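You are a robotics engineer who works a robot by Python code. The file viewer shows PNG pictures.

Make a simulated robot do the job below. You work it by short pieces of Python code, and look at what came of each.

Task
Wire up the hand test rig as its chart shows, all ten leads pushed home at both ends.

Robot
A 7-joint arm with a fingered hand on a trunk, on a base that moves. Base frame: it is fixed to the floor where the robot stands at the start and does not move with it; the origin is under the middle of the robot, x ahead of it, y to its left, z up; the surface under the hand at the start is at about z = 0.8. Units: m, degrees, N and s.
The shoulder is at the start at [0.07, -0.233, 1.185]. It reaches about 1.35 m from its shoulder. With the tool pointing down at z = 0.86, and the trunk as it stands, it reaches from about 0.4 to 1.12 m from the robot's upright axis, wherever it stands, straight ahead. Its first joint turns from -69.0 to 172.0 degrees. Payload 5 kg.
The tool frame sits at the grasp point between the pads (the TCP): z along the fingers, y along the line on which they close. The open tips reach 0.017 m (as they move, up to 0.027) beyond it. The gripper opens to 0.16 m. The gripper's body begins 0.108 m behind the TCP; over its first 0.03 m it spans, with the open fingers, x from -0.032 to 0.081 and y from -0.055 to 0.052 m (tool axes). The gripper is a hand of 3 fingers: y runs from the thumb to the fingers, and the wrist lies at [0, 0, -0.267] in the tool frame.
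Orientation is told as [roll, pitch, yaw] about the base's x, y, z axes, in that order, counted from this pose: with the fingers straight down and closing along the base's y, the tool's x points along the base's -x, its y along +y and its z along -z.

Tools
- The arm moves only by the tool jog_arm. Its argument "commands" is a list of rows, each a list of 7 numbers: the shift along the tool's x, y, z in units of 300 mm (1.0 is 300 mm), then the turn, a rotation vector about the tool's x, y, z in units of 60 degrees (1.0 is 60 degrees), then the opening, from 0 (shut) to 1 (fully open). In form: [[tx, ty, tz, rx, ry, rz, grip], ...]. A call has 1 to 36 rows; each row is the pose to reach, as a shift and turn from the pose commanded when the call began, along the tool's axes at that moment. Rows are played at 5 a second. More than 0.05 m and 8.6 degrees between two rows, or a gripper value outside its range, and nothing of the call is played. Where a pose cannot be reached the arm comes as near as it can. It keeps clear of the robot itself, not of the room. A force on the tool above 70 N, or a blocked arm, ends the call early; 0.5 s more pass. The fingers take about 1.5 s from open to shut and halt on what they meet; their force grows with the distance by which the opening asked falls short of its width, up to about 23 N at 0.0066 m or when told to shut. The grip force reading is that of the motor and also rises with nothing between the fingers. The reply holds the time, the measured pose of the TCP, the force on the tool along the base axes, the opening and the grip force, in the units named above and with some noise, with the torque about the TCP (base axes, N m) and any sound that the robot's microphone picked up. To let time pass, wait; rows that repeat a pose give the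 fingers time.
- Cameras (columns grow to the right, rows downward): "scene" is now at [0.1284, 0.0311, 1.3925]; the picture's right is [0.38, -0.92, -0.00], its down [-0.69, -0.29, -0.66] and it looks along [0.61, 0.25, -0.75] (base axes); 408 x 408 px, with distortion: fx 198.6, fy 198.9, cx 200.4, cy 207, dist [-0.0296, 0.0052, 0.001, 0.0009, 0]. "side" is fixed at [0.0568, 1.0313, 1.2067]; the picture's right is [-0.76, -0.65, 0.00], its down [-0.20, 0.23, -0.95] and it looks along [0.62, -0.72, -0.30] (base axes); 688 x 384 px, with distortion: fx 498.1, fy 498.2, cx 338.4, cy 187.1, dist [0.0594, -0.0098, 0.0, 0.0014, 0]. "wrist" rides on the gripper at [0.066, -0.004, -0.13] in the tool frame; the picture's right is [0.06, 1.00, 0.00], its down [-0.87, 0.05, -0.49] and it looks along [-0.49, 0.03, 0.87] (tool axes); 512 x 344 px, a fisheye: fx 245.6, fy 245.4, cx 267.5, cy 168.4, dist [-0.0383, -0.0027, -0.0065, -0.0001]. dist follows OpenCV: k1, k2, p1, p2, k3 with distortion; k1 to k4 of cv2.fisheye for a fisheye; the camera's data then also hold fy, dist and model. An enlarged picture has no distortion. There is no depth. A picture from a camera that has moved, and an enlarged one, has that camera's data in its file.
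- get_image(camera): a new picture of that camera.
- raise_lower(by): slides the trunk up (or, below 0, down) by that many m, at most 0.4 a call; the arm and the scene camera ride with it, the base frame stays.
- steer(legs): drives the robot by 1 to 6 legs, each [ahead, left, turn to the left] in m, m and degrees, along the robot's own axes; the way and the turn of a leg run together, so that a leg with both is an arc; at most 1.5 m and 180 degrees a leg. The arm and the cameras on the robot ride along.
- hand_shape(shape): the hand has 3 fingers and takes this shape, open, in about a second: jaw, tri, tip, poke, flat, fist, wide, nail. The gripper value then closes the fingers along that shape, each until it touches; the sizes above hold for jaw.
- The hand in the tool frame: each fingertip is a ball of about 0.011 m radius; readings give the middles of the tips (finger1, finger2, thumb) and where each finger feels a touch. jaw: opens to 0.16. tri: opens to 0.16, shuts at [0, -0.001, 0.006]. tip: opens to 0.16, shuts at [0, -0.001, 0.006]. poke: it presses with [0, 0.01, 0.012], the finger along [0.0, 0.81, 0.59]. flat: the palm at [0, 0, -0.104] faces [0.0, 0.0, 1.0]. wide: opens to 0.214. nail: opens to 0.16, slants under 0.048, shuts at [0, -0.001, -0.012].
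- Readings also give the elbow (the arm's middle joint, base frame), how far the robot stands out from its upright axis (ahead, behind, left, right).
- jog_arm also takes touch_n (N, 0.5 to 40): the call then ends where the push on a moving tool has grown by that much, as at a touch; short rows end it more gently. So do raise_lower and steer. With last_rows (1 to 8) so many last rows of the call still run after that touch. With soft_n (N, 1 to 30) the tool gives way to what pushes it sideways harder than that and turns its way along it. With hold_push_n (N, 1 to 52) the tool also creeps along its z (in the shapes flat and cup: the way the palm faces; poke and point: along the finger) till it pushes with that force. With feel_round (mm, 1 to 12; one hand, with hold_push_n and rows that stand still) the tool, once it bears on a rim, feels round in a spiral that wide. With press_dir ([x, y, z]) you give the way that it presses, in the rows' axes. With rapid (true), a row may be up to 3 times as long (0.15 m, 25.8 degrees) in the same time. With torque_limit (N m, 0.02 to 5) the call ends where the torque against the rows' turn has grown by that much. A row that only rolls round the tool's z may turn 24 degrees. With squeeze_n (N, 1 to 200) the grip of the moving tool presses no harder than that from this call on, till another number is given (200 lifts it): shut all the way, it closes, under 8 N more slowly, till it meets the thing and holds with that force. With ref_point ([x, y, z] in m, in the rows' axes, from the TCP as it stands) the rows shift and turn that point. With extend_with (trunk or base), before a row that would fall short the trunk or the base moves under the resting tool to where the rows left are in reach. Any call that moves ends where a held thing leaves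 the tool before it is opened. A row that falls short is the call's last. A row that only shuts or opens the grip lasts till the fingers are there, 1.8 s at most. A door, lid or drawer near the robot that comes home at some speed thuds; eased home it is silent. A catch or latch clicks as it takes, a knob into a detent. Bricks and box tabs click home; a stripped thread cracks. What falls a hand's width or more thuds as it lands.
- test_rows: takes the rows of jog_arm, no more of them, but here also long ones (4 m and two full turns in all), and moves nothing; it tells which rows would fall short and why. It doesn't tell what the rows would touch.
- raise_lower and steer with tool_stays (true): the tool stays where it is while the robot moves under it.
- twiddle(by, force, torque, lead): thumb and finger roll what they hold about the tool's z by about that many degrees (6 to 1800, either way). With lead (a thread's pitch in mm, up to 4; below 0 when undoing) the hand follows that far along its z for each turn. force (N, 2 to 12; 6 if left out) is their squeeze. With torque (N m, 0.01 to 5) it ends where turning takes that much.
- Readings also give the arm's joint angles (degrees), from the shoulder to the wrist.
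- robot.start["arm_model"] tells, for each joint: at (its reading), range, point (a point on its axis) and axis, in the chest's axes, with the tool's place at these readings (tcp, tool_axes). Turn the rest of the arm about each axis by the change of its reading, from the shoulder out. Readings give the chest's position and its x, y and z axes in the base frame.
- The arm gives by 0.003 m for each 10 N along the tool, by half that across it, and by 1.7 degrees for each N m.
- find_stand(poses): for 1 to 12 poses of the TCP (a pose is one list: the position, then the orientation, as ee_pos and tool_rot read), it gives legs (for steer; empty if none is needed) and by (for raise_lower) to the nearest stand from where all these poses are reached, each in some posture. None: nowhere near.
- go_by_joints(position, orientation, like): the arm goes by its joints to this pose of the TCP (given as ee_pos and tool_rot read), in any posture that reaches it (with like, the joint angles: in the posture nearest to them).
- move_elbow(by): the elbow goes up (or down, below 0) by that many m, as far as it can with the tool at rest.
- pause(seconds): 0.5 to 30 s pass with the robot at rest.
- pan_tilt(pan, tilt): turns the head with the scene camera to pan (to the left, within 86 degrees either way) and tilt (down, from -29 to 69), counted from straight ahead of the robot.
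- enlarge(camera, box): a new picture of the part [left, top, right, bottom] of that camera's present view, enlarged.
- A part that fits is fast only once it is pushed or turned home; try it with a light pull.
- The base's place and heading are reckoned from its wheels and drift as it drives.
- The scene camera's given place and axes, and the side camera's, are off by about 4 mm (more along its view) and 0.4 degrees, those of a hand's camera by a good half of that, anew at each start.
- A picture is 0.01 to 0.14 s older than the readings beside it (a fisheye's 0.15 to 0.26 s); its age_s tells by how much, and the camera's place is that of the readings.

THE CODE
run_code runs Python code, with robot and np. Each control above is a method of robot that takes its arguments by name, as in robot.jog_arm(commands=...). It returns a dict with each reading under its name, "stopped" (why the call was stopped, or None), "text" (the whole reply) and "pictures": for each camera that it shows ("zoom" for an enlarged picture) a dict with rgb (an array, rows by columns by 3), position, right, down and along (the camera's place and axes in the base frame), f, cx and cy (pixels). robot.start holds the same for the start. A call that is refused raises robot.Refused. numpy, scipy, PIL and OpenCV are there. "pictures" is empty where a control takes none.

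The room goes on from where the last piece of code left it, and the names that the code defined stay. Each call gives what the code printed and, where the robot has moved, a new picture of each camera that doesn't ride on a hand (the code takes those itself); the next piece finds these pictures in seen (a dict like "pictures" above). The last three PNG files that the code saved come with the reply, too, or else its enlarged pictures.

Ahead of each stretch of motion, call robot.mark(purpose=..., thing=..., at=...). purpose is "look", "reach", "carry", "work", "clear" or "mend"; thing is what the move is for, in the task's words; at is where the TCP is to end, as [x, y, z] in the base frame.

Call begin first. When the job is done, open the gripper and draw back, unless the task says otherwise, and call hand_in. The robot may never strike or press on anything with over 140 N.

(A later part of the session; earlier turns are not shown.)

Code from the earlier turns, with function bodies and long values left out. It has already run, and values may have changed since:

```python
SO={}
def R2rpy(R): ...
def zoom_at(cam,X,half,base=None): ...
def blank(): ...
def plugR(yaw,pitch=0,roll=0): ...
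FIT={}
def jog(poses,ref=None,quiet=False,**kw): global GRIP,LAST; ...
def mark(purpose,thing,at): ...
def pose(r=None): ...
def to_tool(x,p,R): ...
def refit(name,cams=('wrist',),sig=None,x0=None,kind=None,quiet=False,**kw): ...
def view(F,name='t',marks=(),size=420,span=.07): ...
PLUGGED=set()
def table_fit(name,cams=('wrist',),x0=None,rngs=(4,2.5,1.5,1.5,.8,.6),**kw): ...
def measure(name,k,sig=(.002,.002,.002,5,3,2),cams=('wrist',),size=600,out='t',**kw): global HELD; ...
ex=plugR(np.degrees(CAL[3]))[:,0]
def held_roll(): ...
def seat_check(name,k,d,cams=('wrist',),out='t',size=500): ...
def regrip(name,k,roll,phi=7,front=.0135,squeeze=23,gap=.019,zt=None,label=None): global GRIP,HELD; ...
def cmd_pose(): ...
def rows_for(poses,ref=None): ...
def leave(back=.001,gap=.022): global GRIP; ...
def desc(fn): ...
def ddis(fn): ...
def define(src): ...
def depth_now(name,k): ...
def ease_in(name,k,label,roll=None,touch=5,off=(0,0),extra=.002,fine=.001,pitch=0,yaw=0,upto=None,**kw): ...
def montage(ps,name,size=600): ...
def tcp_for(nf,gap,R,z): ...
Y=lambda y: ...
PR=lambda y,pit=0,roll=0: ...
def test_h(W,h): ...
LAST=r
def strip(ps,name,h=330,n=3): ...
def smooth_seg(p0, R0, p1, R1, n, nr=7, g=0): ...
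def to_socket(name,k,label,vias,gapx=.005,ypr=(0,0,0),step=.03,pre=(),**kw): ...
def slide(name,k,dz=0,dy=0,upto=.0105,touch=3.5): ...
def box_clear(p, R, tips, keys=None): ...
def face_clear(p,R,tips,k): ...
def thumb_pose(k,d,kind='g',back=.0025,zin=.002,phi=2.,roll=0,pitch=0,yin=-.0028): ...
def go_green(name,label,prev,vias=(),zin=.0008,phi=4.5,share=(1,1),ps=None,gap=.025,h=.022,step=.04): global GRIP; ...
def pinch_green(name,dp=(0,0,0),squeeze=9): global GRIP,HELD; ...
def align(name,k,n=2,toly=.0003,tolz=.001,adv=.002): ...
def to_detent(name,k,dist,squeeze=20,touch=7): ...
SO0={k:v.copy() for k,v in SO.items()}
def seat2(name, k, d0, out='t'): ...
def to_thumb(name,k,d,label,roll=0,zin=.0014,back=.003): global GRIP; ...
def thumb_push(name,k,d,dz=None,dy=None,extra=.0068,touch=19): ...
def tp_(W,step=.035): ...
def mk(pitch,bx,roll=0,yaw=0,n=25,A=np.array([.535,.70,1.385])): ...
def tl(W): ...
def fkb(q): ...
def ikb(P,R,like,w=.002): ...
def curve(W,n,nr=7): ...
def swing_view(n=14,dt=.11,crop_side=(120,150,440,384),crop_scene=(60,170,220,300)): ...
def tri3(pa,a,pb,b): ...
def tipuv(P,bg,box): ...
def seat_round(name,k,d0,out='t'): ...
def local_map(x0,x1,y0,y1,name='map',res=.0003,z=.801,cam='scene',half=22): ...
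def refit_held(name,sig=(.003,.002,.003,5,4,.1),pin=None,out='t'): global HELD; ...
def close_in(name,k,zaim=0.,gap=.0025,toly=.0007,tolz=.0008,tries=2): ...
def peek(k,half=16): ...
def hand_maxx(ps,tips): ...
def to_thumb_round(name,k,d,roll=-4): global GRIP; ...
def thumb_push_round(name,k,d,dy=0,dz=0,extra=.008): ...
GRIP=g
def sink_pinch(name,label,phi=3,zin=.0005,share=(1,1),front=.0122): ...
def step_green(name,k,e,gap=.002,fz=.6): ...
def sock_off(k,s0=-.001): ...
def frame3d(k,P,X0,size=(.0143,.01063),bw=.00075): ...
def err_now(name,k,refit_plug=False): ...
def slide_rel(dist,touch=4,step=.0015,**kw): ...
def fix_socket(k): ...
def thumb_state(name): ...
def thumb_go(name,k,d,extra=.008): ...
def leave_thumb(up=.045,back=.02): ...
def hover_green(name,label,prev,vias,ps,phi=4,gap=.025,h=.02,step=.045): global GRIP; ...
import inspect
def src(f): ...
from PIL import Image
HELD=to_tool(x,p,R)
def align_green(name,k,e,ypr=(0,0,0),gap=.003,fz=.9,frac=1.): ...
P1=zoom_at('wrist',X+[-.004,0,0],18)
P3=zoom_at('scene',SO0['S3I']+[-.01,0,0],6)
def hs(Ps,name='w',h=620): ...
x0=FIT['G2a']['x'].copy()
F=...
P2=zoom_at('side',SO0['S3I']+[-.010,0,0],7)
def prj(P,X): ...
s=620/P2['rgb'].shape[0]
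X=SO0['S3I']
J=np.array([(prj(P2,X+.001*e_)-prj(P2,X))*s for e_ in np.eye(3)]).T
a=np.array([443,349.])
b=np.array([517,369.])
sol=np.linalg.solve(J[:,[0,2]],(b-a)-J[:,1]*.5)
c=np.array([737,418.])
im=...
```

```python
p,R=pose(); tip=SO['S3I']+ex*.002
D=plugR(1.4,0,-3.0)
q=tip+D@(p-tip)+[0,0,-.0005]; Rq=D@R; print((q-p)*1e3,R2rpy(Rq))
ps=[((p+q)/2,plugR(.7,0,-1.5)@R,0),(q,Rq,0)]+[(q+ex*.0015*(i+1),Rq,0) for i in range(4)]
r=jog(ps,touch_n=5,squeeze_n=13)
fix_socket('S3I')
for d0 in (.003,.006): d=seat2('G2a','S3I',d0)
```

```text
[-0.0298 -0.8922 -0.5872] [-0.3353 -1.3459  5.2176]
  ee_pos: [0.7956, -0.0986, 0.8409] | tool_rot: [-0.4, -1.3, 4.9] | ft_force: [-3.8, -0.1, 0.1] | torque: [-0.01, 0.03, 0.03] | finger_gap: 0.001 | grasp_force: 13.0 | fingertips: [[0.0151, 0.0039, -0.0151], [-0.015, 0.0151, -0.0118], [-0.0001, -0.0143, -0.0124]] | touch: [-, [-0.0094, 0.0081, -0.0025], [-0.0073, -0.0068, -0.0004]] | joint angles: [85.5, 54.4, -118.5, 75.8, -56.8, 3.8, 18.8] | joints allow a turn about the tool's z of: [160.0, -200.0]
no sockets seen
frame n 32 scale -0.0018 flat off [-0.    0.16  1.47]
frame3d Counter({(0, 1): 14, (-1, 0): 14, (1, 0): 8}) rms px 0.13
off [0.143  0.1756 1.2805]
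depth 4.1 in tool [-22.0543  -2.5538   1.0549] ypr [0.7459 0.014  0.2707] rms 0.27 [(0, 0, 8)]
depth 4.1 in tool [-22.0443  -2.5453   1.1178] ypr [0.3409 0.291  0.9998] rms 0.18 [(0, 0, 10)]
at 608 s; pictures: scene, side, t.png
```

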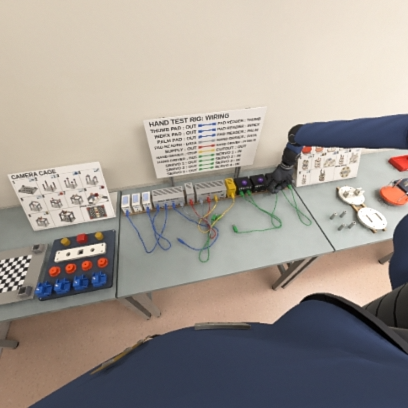

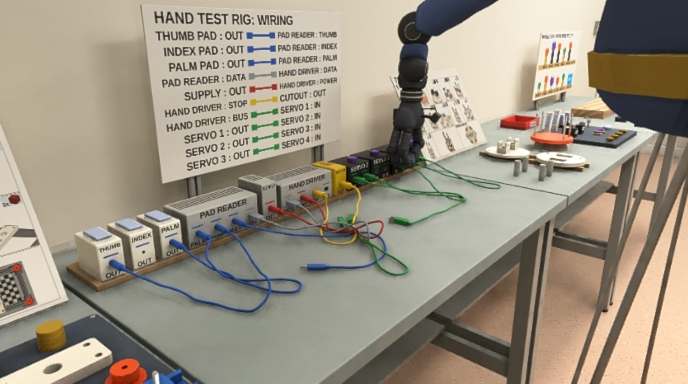

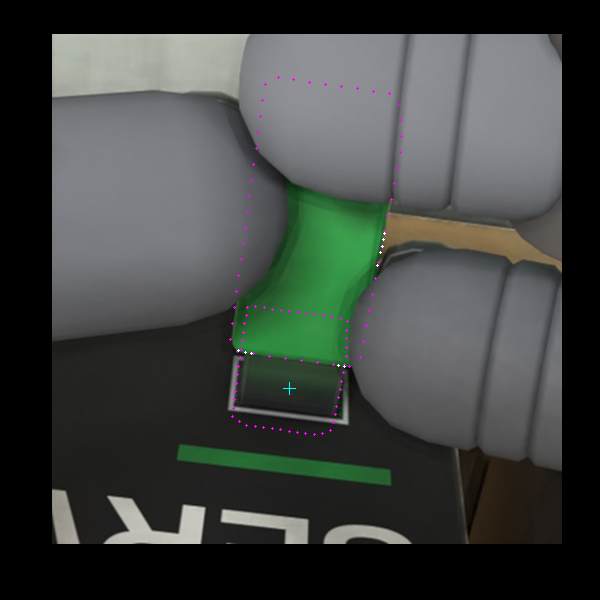

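```python
tips=np.array(LAST['fingertips']); p,R=pose(); print(face_clear(p,R,tips,'S3I'),box_clear(p,R,tips))
r=to_detent('G2a','S3I',.0035,squeeze=20,touch=7)
fix_socket('S3I')
for d0 in (.005,.007): d=seat2('G2a','S3I',d0)
```

```text
6.2 {'S3O': 0.5}
  ee_pos: [0.7974, -0.0996, 0.8411] | tool_rot: [-0.3, -1.2, 5.0] | ft_force: [-6.3, 1.2, 1.7] | torque: [0.0, -0.02, 0.0] | finger_gap: 0.0003 | grasp_force: 20.4 | fingertips: [[0.0147, -0.0002, -0.0145], [-0.0151, 0.0163, -0.0105], [-0.0006, -0.0145, -0.0119]] | touch: [-, [-0.0087, 0.0093, -0.0008], [-0.0063, -0.0066, -0.0002]] | joint angles: [85.4, 54.2, -118.5, 75.3, -56.9, 4.0, 18.7] | joints allow a turn about the tool's z of: [160.0, -200.0]
no sockets seen
frame n 29 scale 0.0066 flat off [ 0.   -0.37  2.  ]
frame3d Counter({(0, 1): 14, (-1, 0): 14, (1, 0): 7}) rms px 0.13
off [-0.6569 -0.4355  2.8637]
depth 5.5 in tool [-21.2793  -1.9148   0.8579] ypr [-0.2078  0.5093  1.0396] rms 0.11 [(0, 0, 25)]
depth 5.5 in tool [-21.3414  -1.8907   0.8822] ypr [-0.203   0.559   0.8976] rms 0.12 [(0, 0, 25)]
at 609 s; pictures: scene, side, t.png
```

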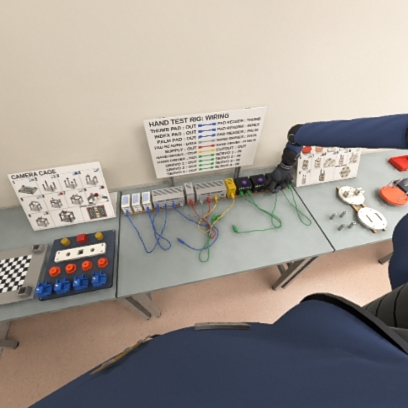

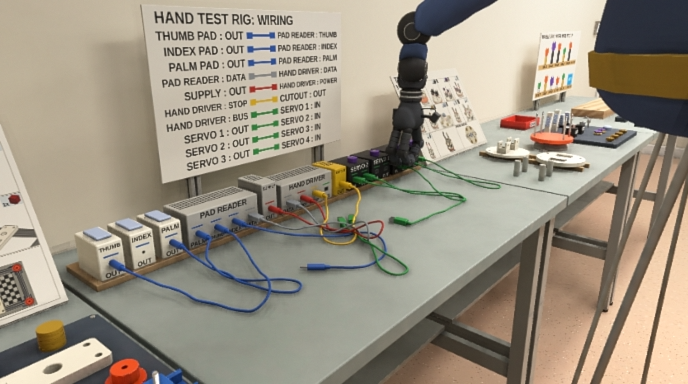

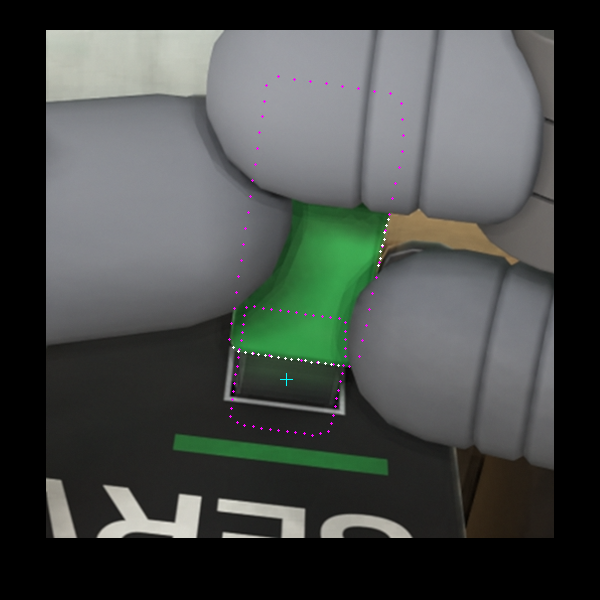

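```python
for roll in (0,-3,-6):
    pg,Rg=thumb_pose('S3I',d,back=.0035,zin=.0014,phi=0.,yin=-.0072,roll=roll)
    print(roll,[box_clear(pg+ex*t,Rg,nail_tips(.012)) for t in (0,.004,.008,.0105)], face_clear(pg+ex*.0105,Rg,nail_tips(.012),'S3I'))
p,R=pose(); print(box_clear(p,R,nail_tips(.012)),box_clear(p-ex*.002,R,nail_tips(.012)), (pg-p)*1e3); print(nail_tips(.012)); blank()
```

```text
0 [{'S3O': 7.6}, {'S3O': 7.0}, {'S3O': 6.4}, {'S3O': 5.3}] 8.4
-3 [{'S3O': 9.6}, {'S3O': 9.1}, {'S3O': 8.1}, {'S3O': 7.2}] 8.4
-6 [{'S3O': 11.7}, {'S3O': 11.2}, {'S3O': 9.8}, {'S3O': 8.9}] 7.7
{'S3O': 3.1} {'S3O': 3.1} [-18.495    7.0162   0.2598]
[[0.015, 0.017, -0.012], [-0.015, 0.016, -0.012], [0, -0.0195, -0.0137]]
at 609 s; pictures: z.png
```

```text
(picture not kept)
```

```python
mark('work','green lead 1, second plug',pg+ex*.0105)
to_thumb('G2a','S3I',d,'green lead 1, second plug',back=.0035)
fix_socket('S3I'); d=seat2('G2a','S3I',d); print(np.array(thumb_state('G2a'))*1e3)
```

```text
{'S3O': 7.6} {'S3O': 6.9}
  ee_pos: [0.7806, -0.0912, 0.8437] | tool_rot: [-0.1, 0.0, 0.1] | ft_force: [0.1, 1.0, 0.7] | torque: [0.0, -0.01, 0.01] | finger_gap: 0.0122 | grasp_force: 0.0 | fingertips: [[0.0151, 0.0157, -0.0116], [-0.0145, 0.0171, -0.0115], [0.0001, -0.0179, -0.0131]] | joint angles: [85.0, 55.3, -117.1, 77.7, -58.7, 3.1, 24.2] | joints allow a turn about the tool's z of: [160.0, -200.0]
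loc ['D_BUS'] [ 0.1 -0.1 -0.1] [-0.02  0.   -0.02] res 0.01
frame n 22 scale -0.0111 flat off [ 0.   -0.81 -0.07]
frame3d Counter({(0, 1): 14, (1, 0): 5, (-1, 0): 2}) rms px 0.94
off [-0.9149 -0.8991  0.9084]
depth 5.8 in tool [-38.975   -6.9949   2.7808] ypr [-1.159  -0.0007  0.3792] rms 0.13 [(0, 0, 66)]
[3.0824 1.5081 3.562 ]
at 610 s; pictures: scene, side, t.png
```

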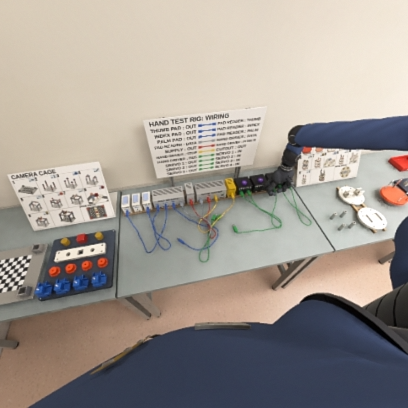

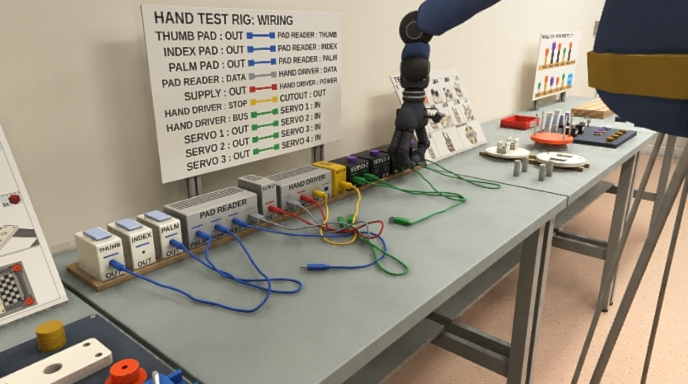

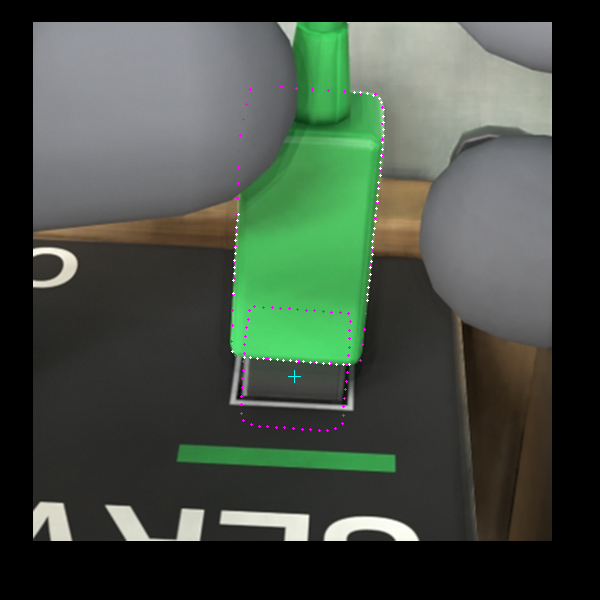

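```python
ok=thumb_go('G2a','S3I',d); print(ok, LAST['text'][-300:])
fix_socket('S3I'); d=seat2('G2a','S3I',.012)
```

```text
gap 3.1 overlap 1.5 side 3.6
loc ['D_BUS'] [ 0.1 -0.4 -0.9] [-0.11  0.03 -0.02] res 0.04
frame n 22 scale -0.0125 flat off [ 0.   -0.24  0.68]
frame3d Counter({(0, 1): 14, (-1, 0): 9, (1, 0): 5}) rms px 1.28
off [ 0.7806 -0.281  -0.2282]
depth 5.0 in tool [-40.4653  -7.1613   1.1867] ypr [-1.6084  1.483   0.1353] rms 0.19 [(0, 0, 64)]
gap 4.6 overlap 2.2 side 3.6
gap 4.6 overlap 2.2 side 3.6 -> dz -1.1 dy 0.6 tot 20.1
  ee_pos: [0.7908, -0.0925, 0.838] | tool_rot: [0.0, 0.5, -0.4] | ft_force: [-2.1, -0.2, 0.4] | torque: [0.01, -0.03, -0.01] | finger_gap: 0.0117 | grasp_force: 0.1 | fingertips: [[0.0151, 0.0157, -0.0116], [-0.0145, 0.0171, -0.0115], [0.0001, -0.0179, -0.0131]] | touch: [-, -, [-0.0072, -0.0125, -0.0056]] | joint angles: [84.2, 53.9, -116.6, 75.0, -59.2, 4.1, 23.8] | joints allow a turn about the tool's z of: [160.0, -200.0] | heard: snap | stopped in row 11: the force on the tool changed by as much as was asked; the commanded pose now lies on the row's line, as far along as the tool got
no sockets seen
True [0.009, 0.4834, 1.4747]
chest axes: [[1.0, 0.0045, -0.0043], [-0.0045, 1.0, 0.0056], [0.0043, -0.0056, 1.0]]
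head pan, tilt: [-11.9, 52.0]
heard: snap
stopped in row 11: the force on the tool changed by as much as was asked; the commanded pose now lies on the row's line, as far along as the tool got
no sockets seen
frame n 2 scale 0.0265 flat off [ 0.   -0.13  3.6 ]
frame3d Counter({(-1, 0): 1}) rms px 0.00
off [-2.7493 -0.0049  6.9881]
depth 11.4 in tool [-33.0401  -5.0646  -5.0644] ypr [ 1.129  -1.0795  2.2785] rms 0.54 [(0, 0, 43)]
at 614 s; pictures: scene, side, w.png, t.png
```

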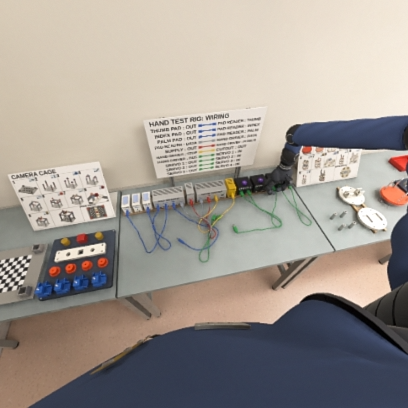

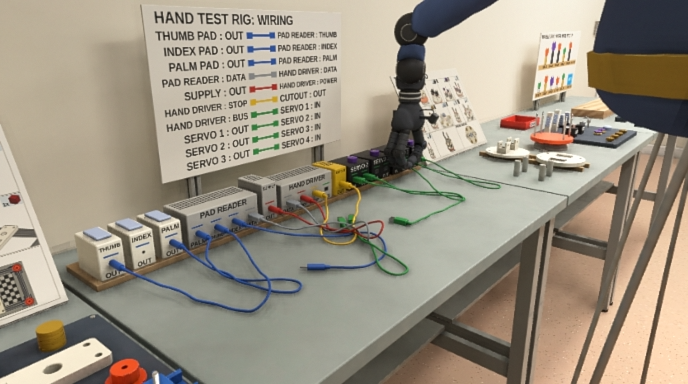

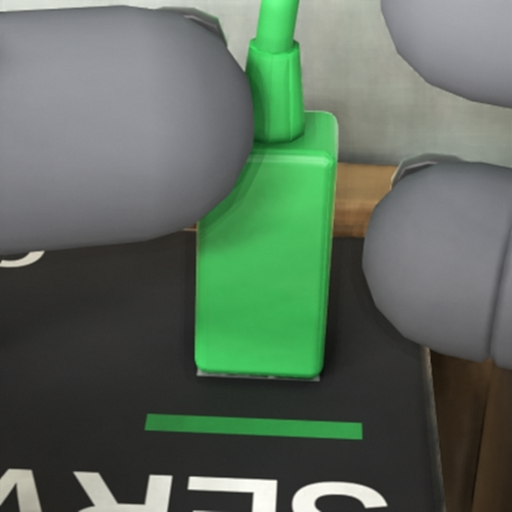

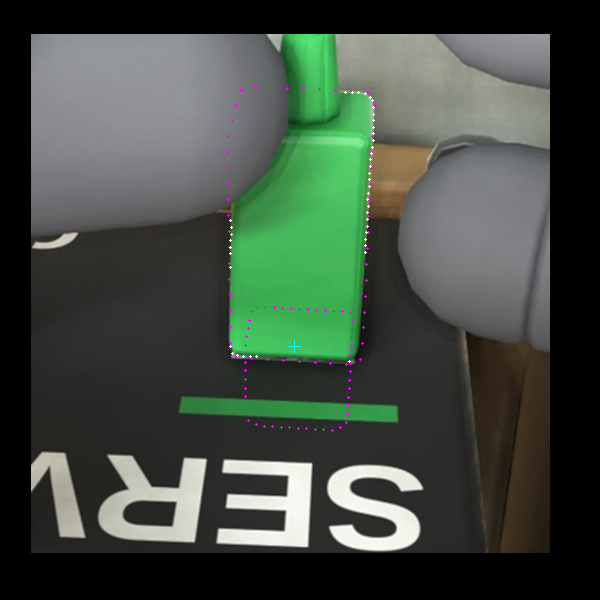

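```python
SO['S3I']=SO0['S3I'].copy()
p,R=pose(); ps=[(p+ex*t,R,GRIP) for t in (.002,.004,.0055,.0065,.0065)]
r=jog(ps,touch_n=16)
P=zoom_at('wrist',SO['S3I']-ex*.008,25); P2=zoom_at('side',SO0['S3I']+[-.010,0,0],12); hs([P,P2],'w',500)
```

```text
ee_pos: [0.7919, -0.0933, 0.8378] | tool_rot: [-0.2, 0.8, -0.5] | ft_force: [-16.1, 0.0, 2.5] | torque: [-0.02, -0.08, -0.15] | finger_gap: 0.0123 | grasp_force: 0.1 | fingertips: [[0.0151, 0.0157, -0.0116], [-0.0145, 0.0171, -0.0115], [0.0001, -0.0179, -0.0131]] | touch: [-, -, [-0.0072, -0.0099, -0.0026]] | joint angles: [84.0, 53.4, -116.5, 74.2, -59.5, 4.4, 23.7] | joints allow a turn about the tool's z of: [160.0, -200.0]
at 615 s; pictures: scene, side, w.png
```

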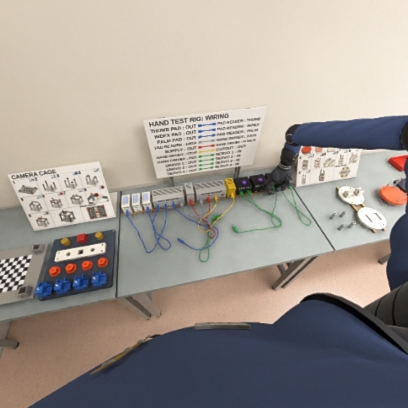

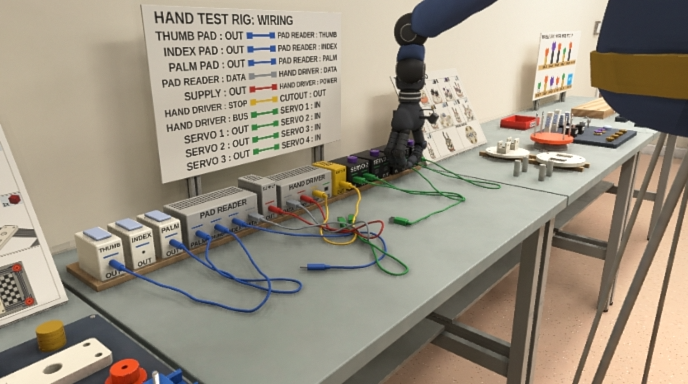

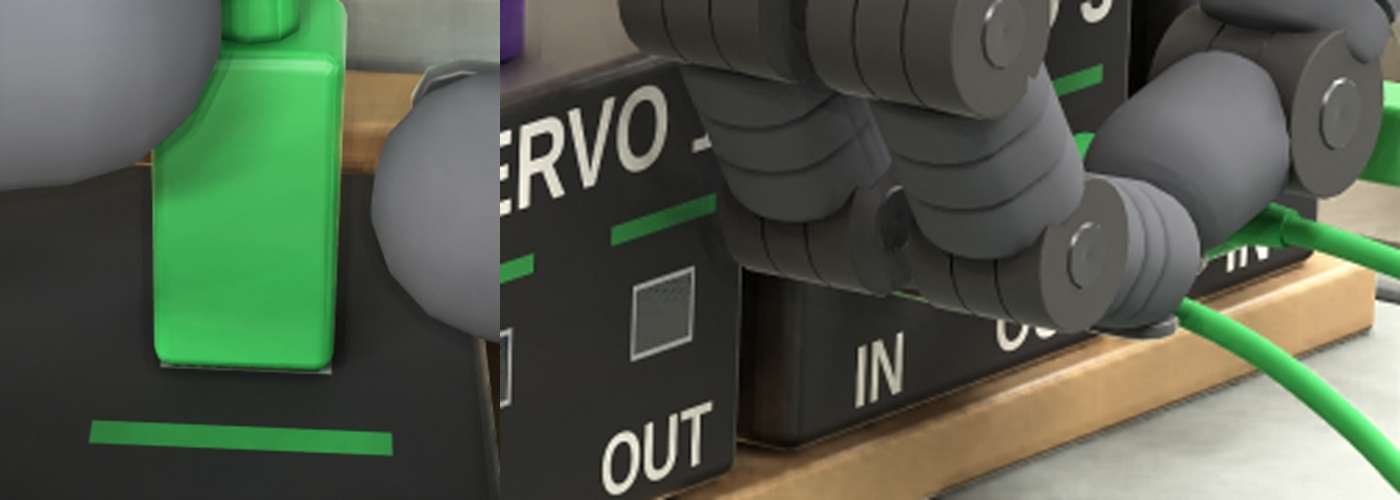

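```python
Pw=robot.get_image(camera='wrist')['pictures']['wrist']
Ps=[zoom_at('wrist',SO[k]-ex*.008,22) for k in ('S4I','S3O','S2O','S2I')]
hs([Pw],'t',700); hs(Ps,'w',450)
```

```text
at 615 s; pictures: t.png, w.png
```

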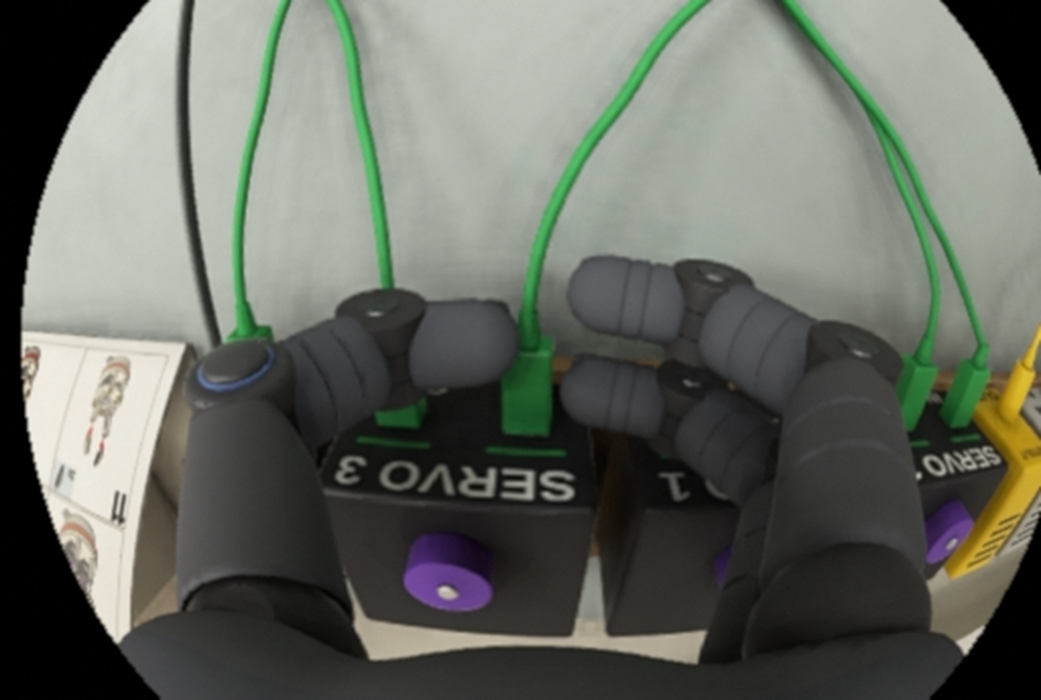

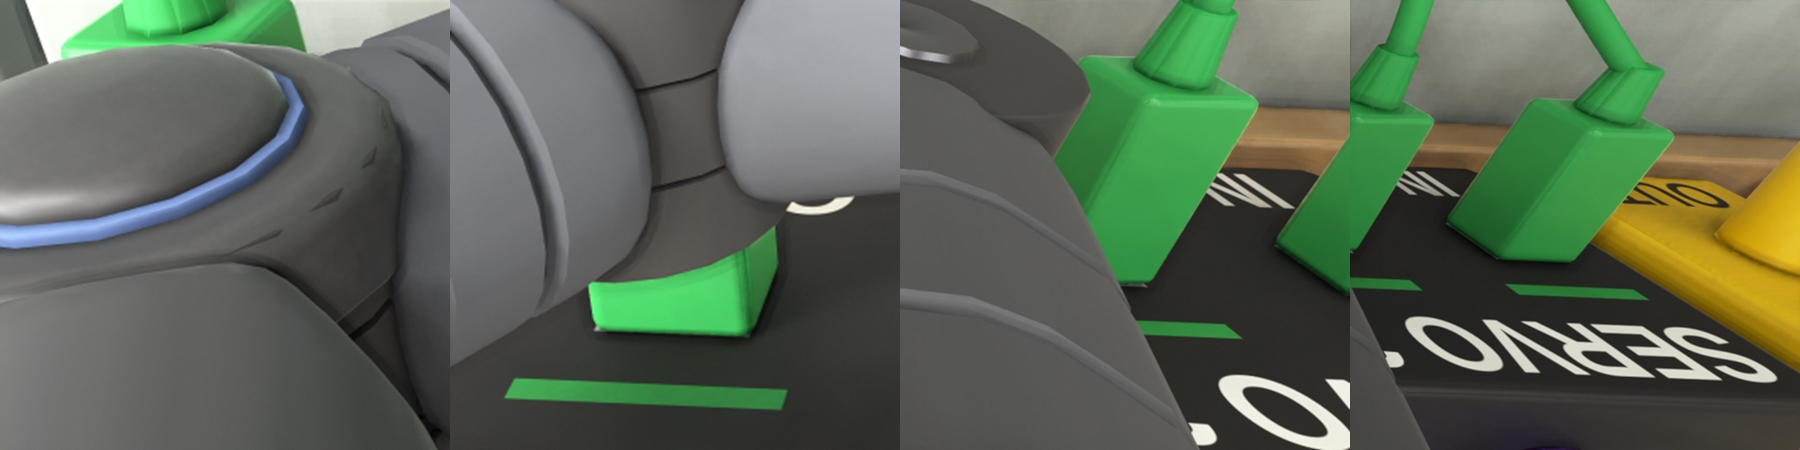

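```python
print(sorted(PLUGGED)); local_map(.42,.86,-.25,.45,'m',.0005)
P=zoom_at('scene',[.62,.18,.805],12); P2=zoom_at('side',[.62,.18,.805],22); hs([P,P2],'w',500)
```

```text
['CUT', 'D_DATA', 'D_POW', 'D_STOP', 'PA', 'R_DATA', 'R_IX', 'R_PA', 'R_TH', 'S2I', 'S2O', 'S3I', 'S3O', 'S4I', 'SUP', 'TH']
at 615 s; pictures: m.png, w.png
```

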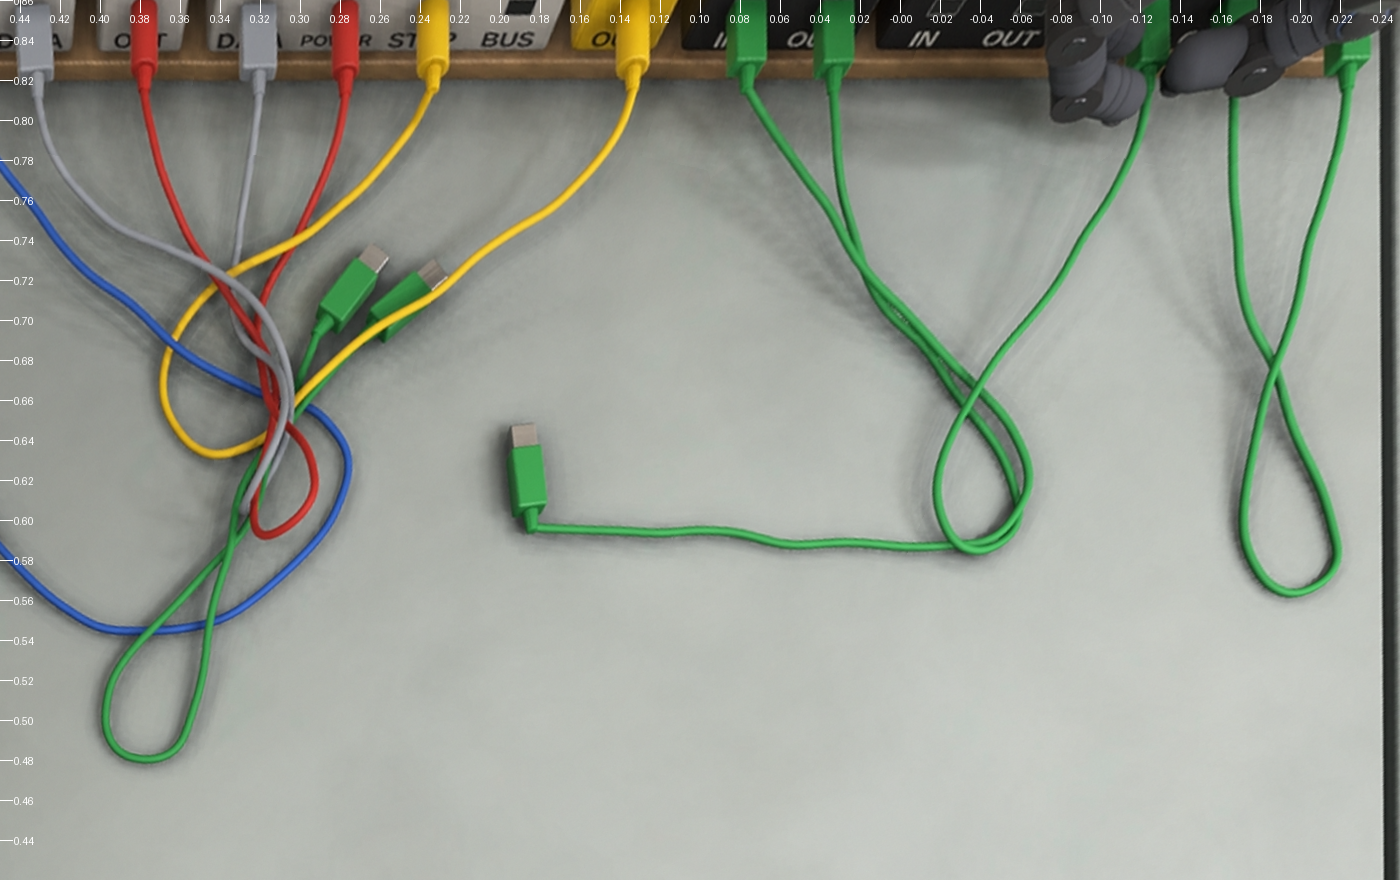

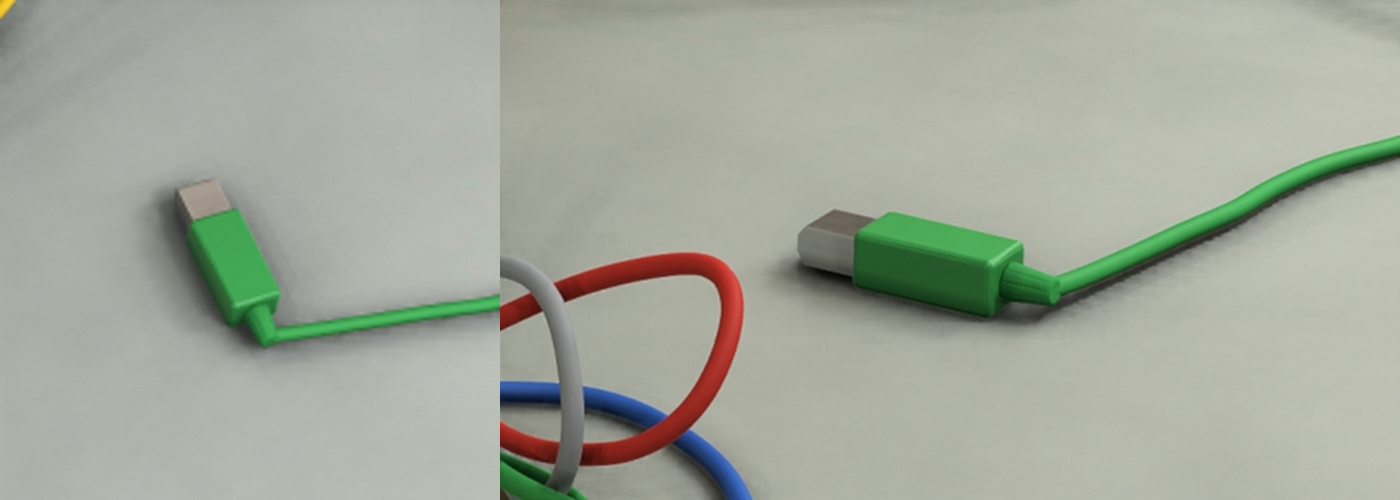

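```python
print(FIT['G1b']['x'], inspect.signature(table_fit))
FIT['G1b']['x']=np.r_[.632,.189,.8051,6,0,0]
ps,p1,R1=leave_thumb()
F=hover_green('G1b','green lead 2, second plug','green lead 1, second plug',[(p1,R1),((.70,.04,.905),None)],ps,phi=4)
```

```text
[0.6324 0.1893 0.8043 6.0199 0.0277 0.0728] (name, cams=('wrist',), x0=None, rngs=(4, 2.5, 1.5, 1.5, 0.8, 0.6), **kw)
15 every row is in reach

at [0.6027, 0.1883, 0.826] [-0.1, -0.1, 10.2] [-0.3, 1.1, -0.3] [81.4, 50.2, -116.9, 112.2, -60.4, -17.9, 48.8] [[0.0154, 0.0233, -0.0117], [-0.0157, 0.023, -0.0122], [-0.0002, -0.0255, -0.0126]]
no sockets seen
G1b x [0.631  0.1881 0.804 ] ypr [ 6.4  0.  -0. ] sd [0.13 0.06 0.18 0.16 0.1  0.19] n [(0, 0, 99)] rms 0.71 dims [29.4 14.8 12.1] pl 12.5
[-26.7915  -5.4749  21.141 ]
at 619 s; pictures: scene, side, t.png
```

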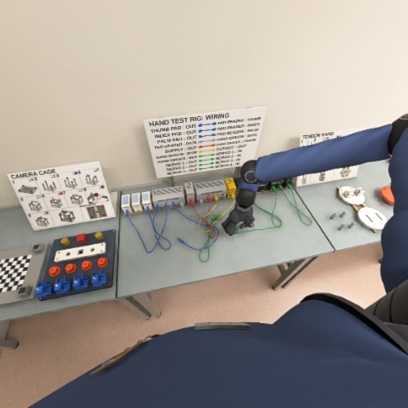

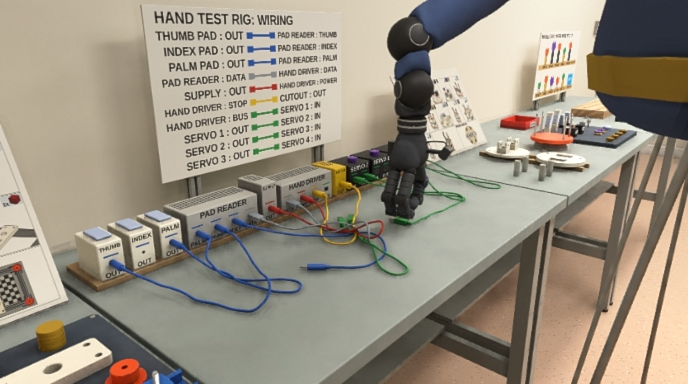

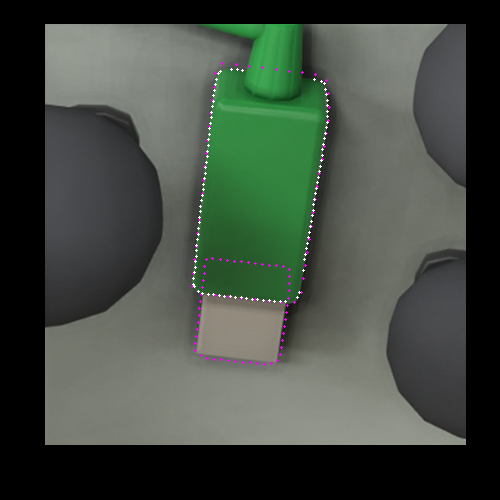

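```python
name='G1b'
pg,Rg=gpose(FIT[name]['x'],zin=.0010,phi=4,share=(1,1),front=.0122); mark('reach','green lead 2, second plug',pg)
r=jog([(pg+[0,0,.014],Rg,GRIP),(pg+[0,0,.005],Rg,GRIP),(pg,Rg,GRIP),(pg,Rg,GRIP)])
x0=FIT[name]['x'].copy(); print('prior',to_tool(x0,*pose())[0]*1e3)
F=look_green(name); print('look',to_tool(F['x'],*pose())[0]*1e3)
for pin in ((0,),()):
    F=refit(name,('wrist',),x0=x0,sig=(.003,.003,.004,5,.3,.3),rngs=(2,1.5,1,.8,.6),pin=pin,quiet=True); print('refit',to_tool(F['x'],*pose())[0]*1e3,F['rms'],F['n'])
view(F,'t',size=700)
P=zoom_at('side',x0[:3]-[.015,0,0],18); P2=zoom_at('scene',x0[:3]-[.015,0,0],12); hs([P,P2],'w',500)
```

```text
ee_pos: [0.6039, 0.1868, 0.8076] | tool_rot: [0.0, -0.4, 10.4] | ft_force: [0.4, -0.1, 0.3] | torque: [0.02, -0.05, 0.02] | finger_gap: 0.0234 | grasp_force: 0.0 | fingertips: [[0.0154, 0.0233, -0.0117], [-0.0157, 0.023, -0.0122], [-0.0002, -0.0255, -0.0126]] | joint angles: [79.7, 49.9, -117.0, 110.6, -58.8, -18.5, 47.2] | joints allow a turn about the tool's z of: [130.0, -220.0]
prior [-26.7869  -2.4683   2.6628]
G1b x [0.6321 0.1893 0.8041] ypr [ 6.1 -0.  -0.1] sd [0.14 0.04 0.2  0.1  0.1  0.1 ] n [(0, 0, 92), (0, 1, 31)] rms 0.36 dims [29.4 14.8 12.1] pl 12.5
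look [-28.0401  -1.4626   2.5146]
refit [-28.0079  -1.4441   2.4926] 0.2327295799652188 [(0, 0, 108), (0, 1, 31)]
refit [-27.9877  -1.4788   2.4026] 0.19700157302193283 [(0, 0, 102)]
at 620 s; pictures: scene, side, t.png, w.png
```

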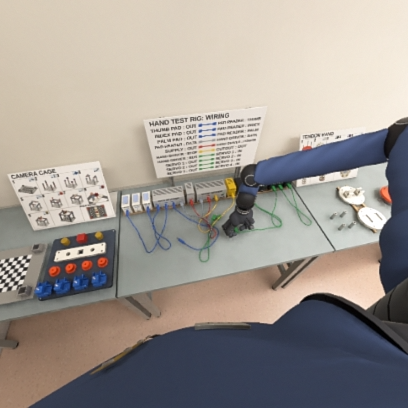

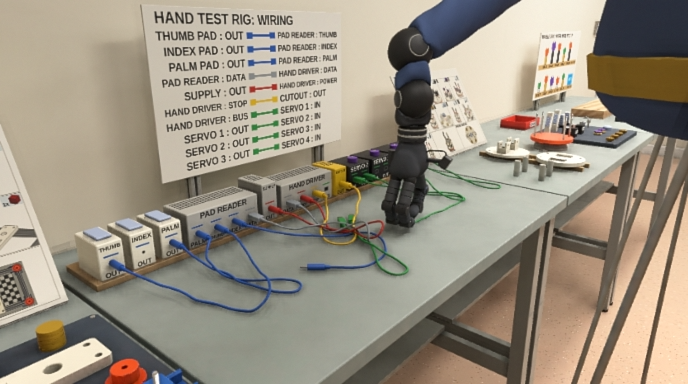

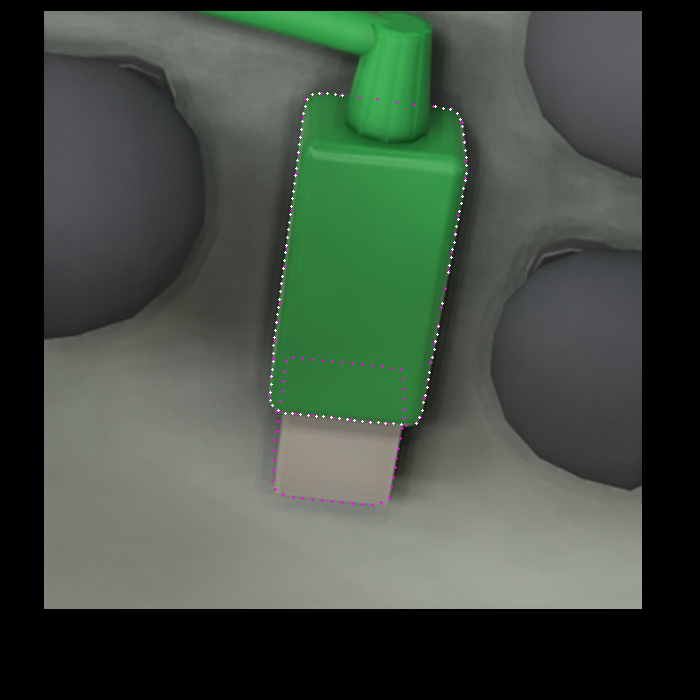

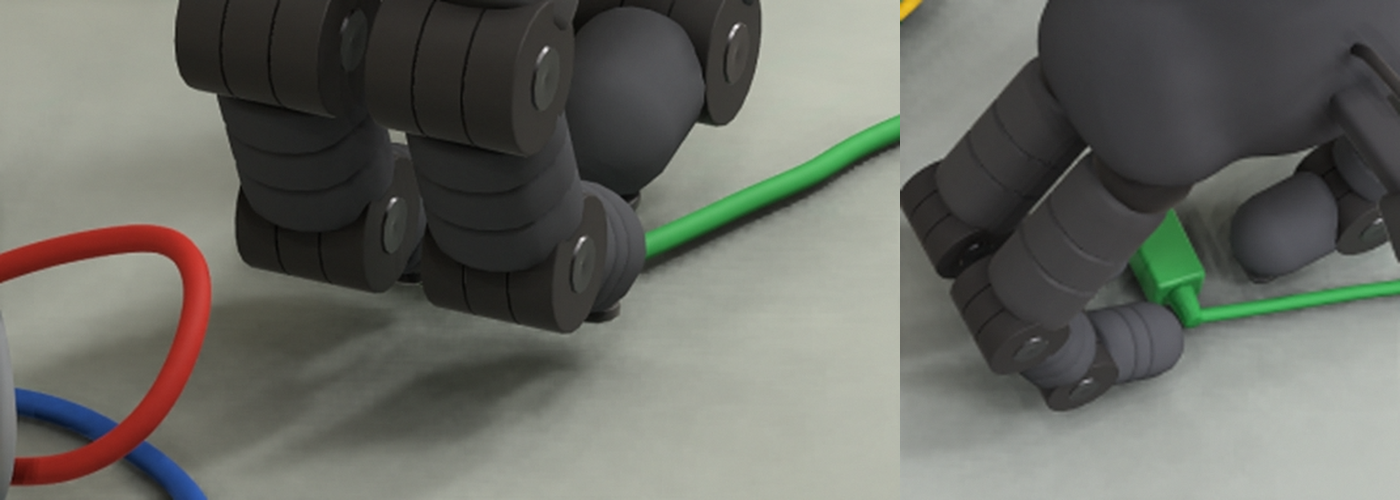

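```python
FIT['G1b']=F
p,R=pose(); q=p+[.0014,.0009,-.0027]
r=jog([(q,R,GRIP),(q,R,GRIP),(q,R,0),(q,R,0)],squeeze_n=9); GRIP=0
def held_green(name,x0=None,size=600):
    global HELD
    p,R=pose(); x0=FIT[name]['x'].copy() if x0 is None else x0; h=to_tool(x0,p,R)[0]; best=None
    for dyaw,yin in ((0,h[1]),(None,-.0043),(None,-.003)):
        x=x0.copy()
        if dyaw is None: x[3]=R2rpy(R)[2]-5.; x[:3]+=R[:,1]*(yin-h[1])
        F=refit(name,('wrist',),x0=x,sig=(.003,.003,.002,8,2,3),rngs=(2,1.5,1,.8,.6),pin=(0,),quiet=True)
        sc=sum(n[2] for n in F['n'])/(.3+F['rms'])
        if best is None or sc>best[0]: best=(sc,F)
    F=best[1]; FIT[name]=F; HELD=to_tool(F['x'],p,R); print('in tool',HELD[0]*1e3,R2rpy(HELD[1]),'rms',F['rms'],F['n']); view(F,'t',size=size); return F
F=held_green('G1b')
```

```text
ee_pos: [0.6048, 0.1872, 0.8038] | tool_rot: [-0.1, -0.5, 10.3] | ft_force: [-0.4, -1.5, 0.3] | mean force: [-0.05, 0.14, 0.11] | torque: [0.01, -0.02, -0.01] | finger_gap: 0.006 | grasp_force: 8.4 | fingertips: [[0.0158, 0.0119, -0.0128], [-0.015, 0.0134, -0.0117], [-0.0005, -0.0154, -0.013]] | touch: [[0.0112, 0.0044, -0.0015], [-0.0117, 0.0064, -0.0054], [-0.0042, -0.0087, -0.0061]] | joint angles: [79.5, 49.7, -117.0, 110.2, -58.7, -18.5, 47.0] | joints allow a turn about the tool's z of: [130.0, -220.0]
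in tool [-26.5021  -5.2595  -1.3967] [-0.0133  0.7838  7.5148] rms 0.3060462317656381 [(0, 0, 44), (0, 1, 31)]
at 621 s; pictures: scene, side, t.png
```

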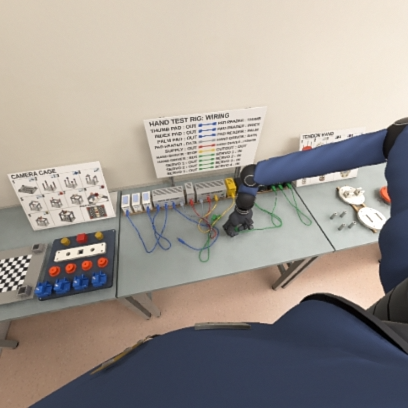

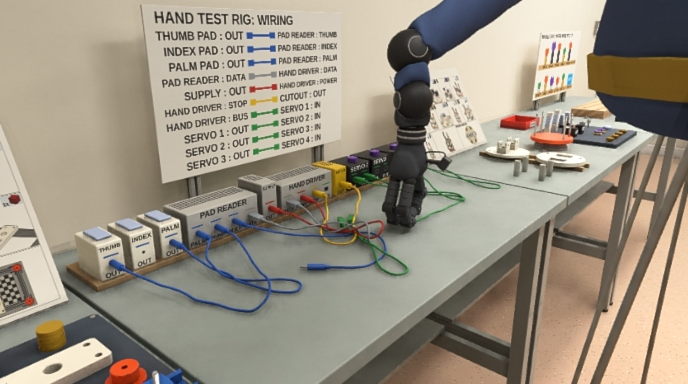

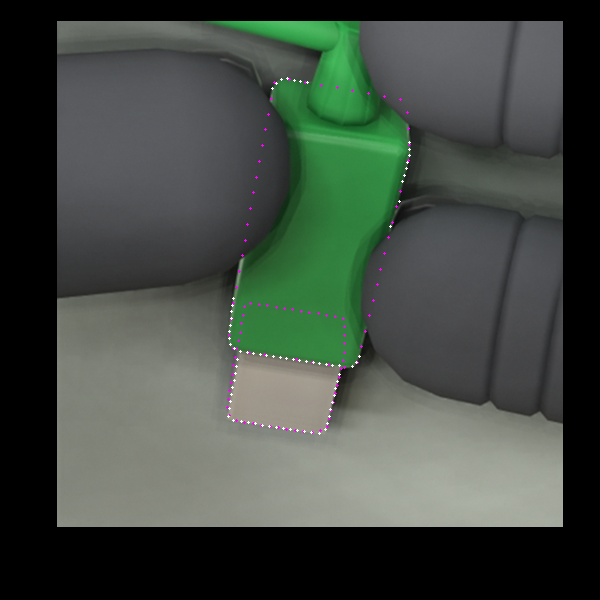

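```python
p,R=pose()
vias=[((p[0]+.002,p[1]-.004,.85),R),((.64,.11,.89),None),((.69,-.01,.895),None)]
r=to_socket('G1b','S1O','green lead 2, second plug',vias,gapx=.006,ypr=(0,0,0),squeeze_n=10)
measure('G1b','S1O'); e=err_now('G1b','S1O'); print(R2rpy(HELD[1]))
```

```text
ee_pos: [0.7834, -0.0424, 0.8348] | tool_rot: [0.0, -0.9, 7.5] | ft_force: [0.7, -0.3, 0.4] | mean force: [0.47, -0.4, 0.03] | torque: [0.01, 0.0, 0.03] | finger_gap: 0.0051 | grasp_force: 9.9 | fingertips: [[0.0151, 0.0116, -0.0111], [-0.0146, 0.0135, -0.0114], [-0.0008, -0.0174, -0.0131]] | touch: [[0.0104, 0.0045, -0.0013], [-0.0113, 0.0061, -0.0053], [-0.0038, -0.0076, -0.0055]] | joint angles: [84.1, 53.6, -116.3, 80.6, -57.8, 0.6, 21.0] | joints allow a turn about the tool's z of: [160.0, -200.0]
loc ['D_BUS', 'S1O'] [-0.2  0.9 -2.1] [-0.02  0.06 -0.03] res 0.04
G1b x [ 0.811  -0.0442  0.8341] ypr [ 0.4  0.1 -0.2] sd [0.26 0.05 0.33 0.14 0.47 0.53] n [(0, 0, 44), (0, 1, 31)] rms 0.21 dims [29.4 14.8 12.1] pl 12.5
tip-S1O [-3.29  0.71 -4.22] mm, ypr [ 0.1  0.1 -0.2] in tool [-27.2694  -5.0607   0.7281]
loc ['D_BUS', 'S1O'] [-0.2  0.9 -2.1] [-0.02  0.06 -0.03] res 0.04
frame n 48 scale 0.0036 flat off [ 0.   -0.03 -0.  ]
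frame3d Counter({(0, 1): 14, (0, -1): 14, (-1, 0): 14, (1, 0): 14}) rms px 0.41
 tip [-2.39  0.83 -5.21]
[0.3286 0.7651 7.1891]
at 625 s; pictures: scene, side, t.png, w.png
```

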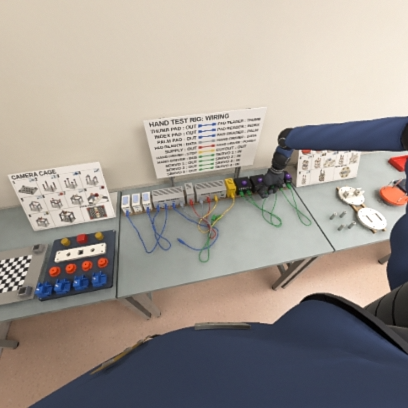

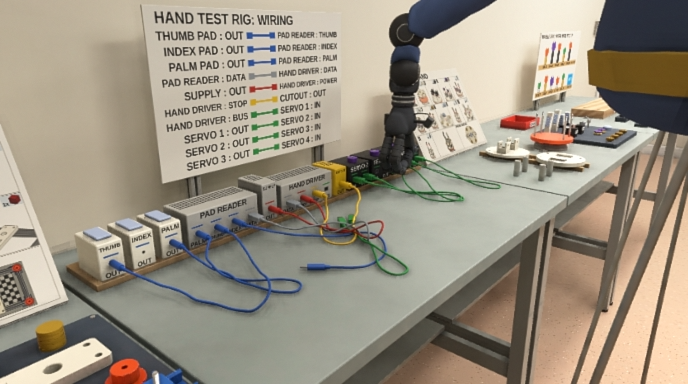

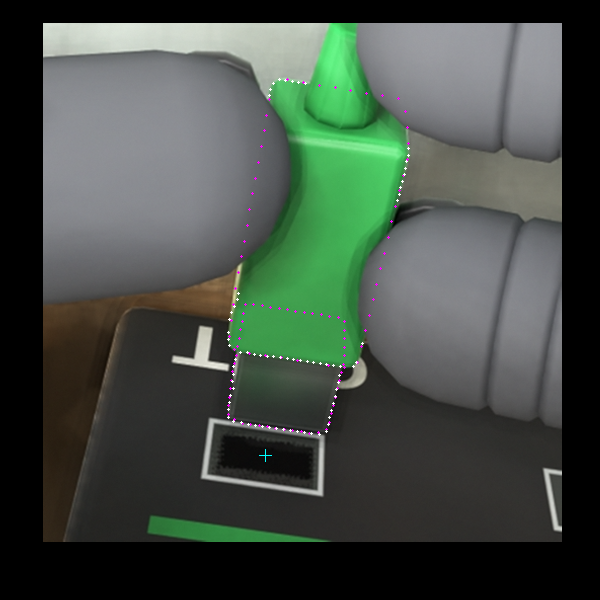

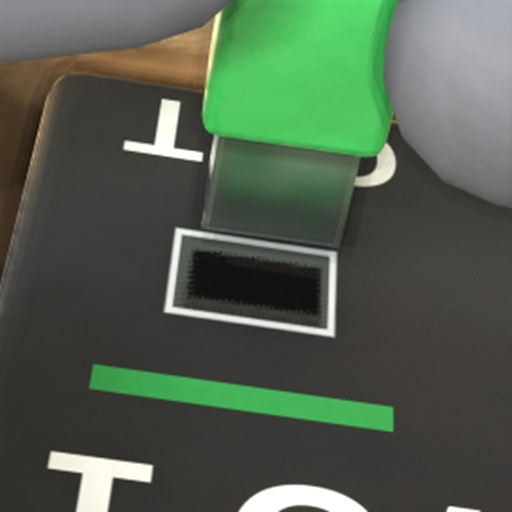

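```python
p,R=pose(); q=p+[-.0003,-.0008,.0046]
jog([((p+q)/2,R,0),(q,R,0),(q,R,0),(q,R,0)],quiet=True); measure('G1b','S1O'); e=err_now('G1b','S1O')
```

```text
loc ['D_BUS'] [-0.3  0.1  0. ] [0.01 0.01 0.03] res 0.01
G1b x [ 0.8097 -0.0461  0.8402] ypr [ 0.7 -1.6 -0.3] sd [0.27 0.05 0.34 0.15 0.47 0.55] n [(0, 0, 47), (0, 1, 29)] rms 0.17 dims [29.4 14.8 12.1] pl 12.5
tip-S1O [-4.6  -1.16  1.58] mm, ypr [ 0.5 -1.6 -0.3] in tool [-26.8288  -4.9883   0.4031]
loc ['D_BUS'] [-0.3  0.1  0. ] [0.01 0.01 0.03] res 0.01
frame n 34 scale 0.0110 flat off [ 0.   -0.39  0.11]
frame3d Counter({(0, 1): 14, (-1, 0): 14, (1, 0): 14}) rms px 0.10
 tip [-3.35 -0.64  0.02]
at 626 s; pictures: scene, side, t.png, w.png
```

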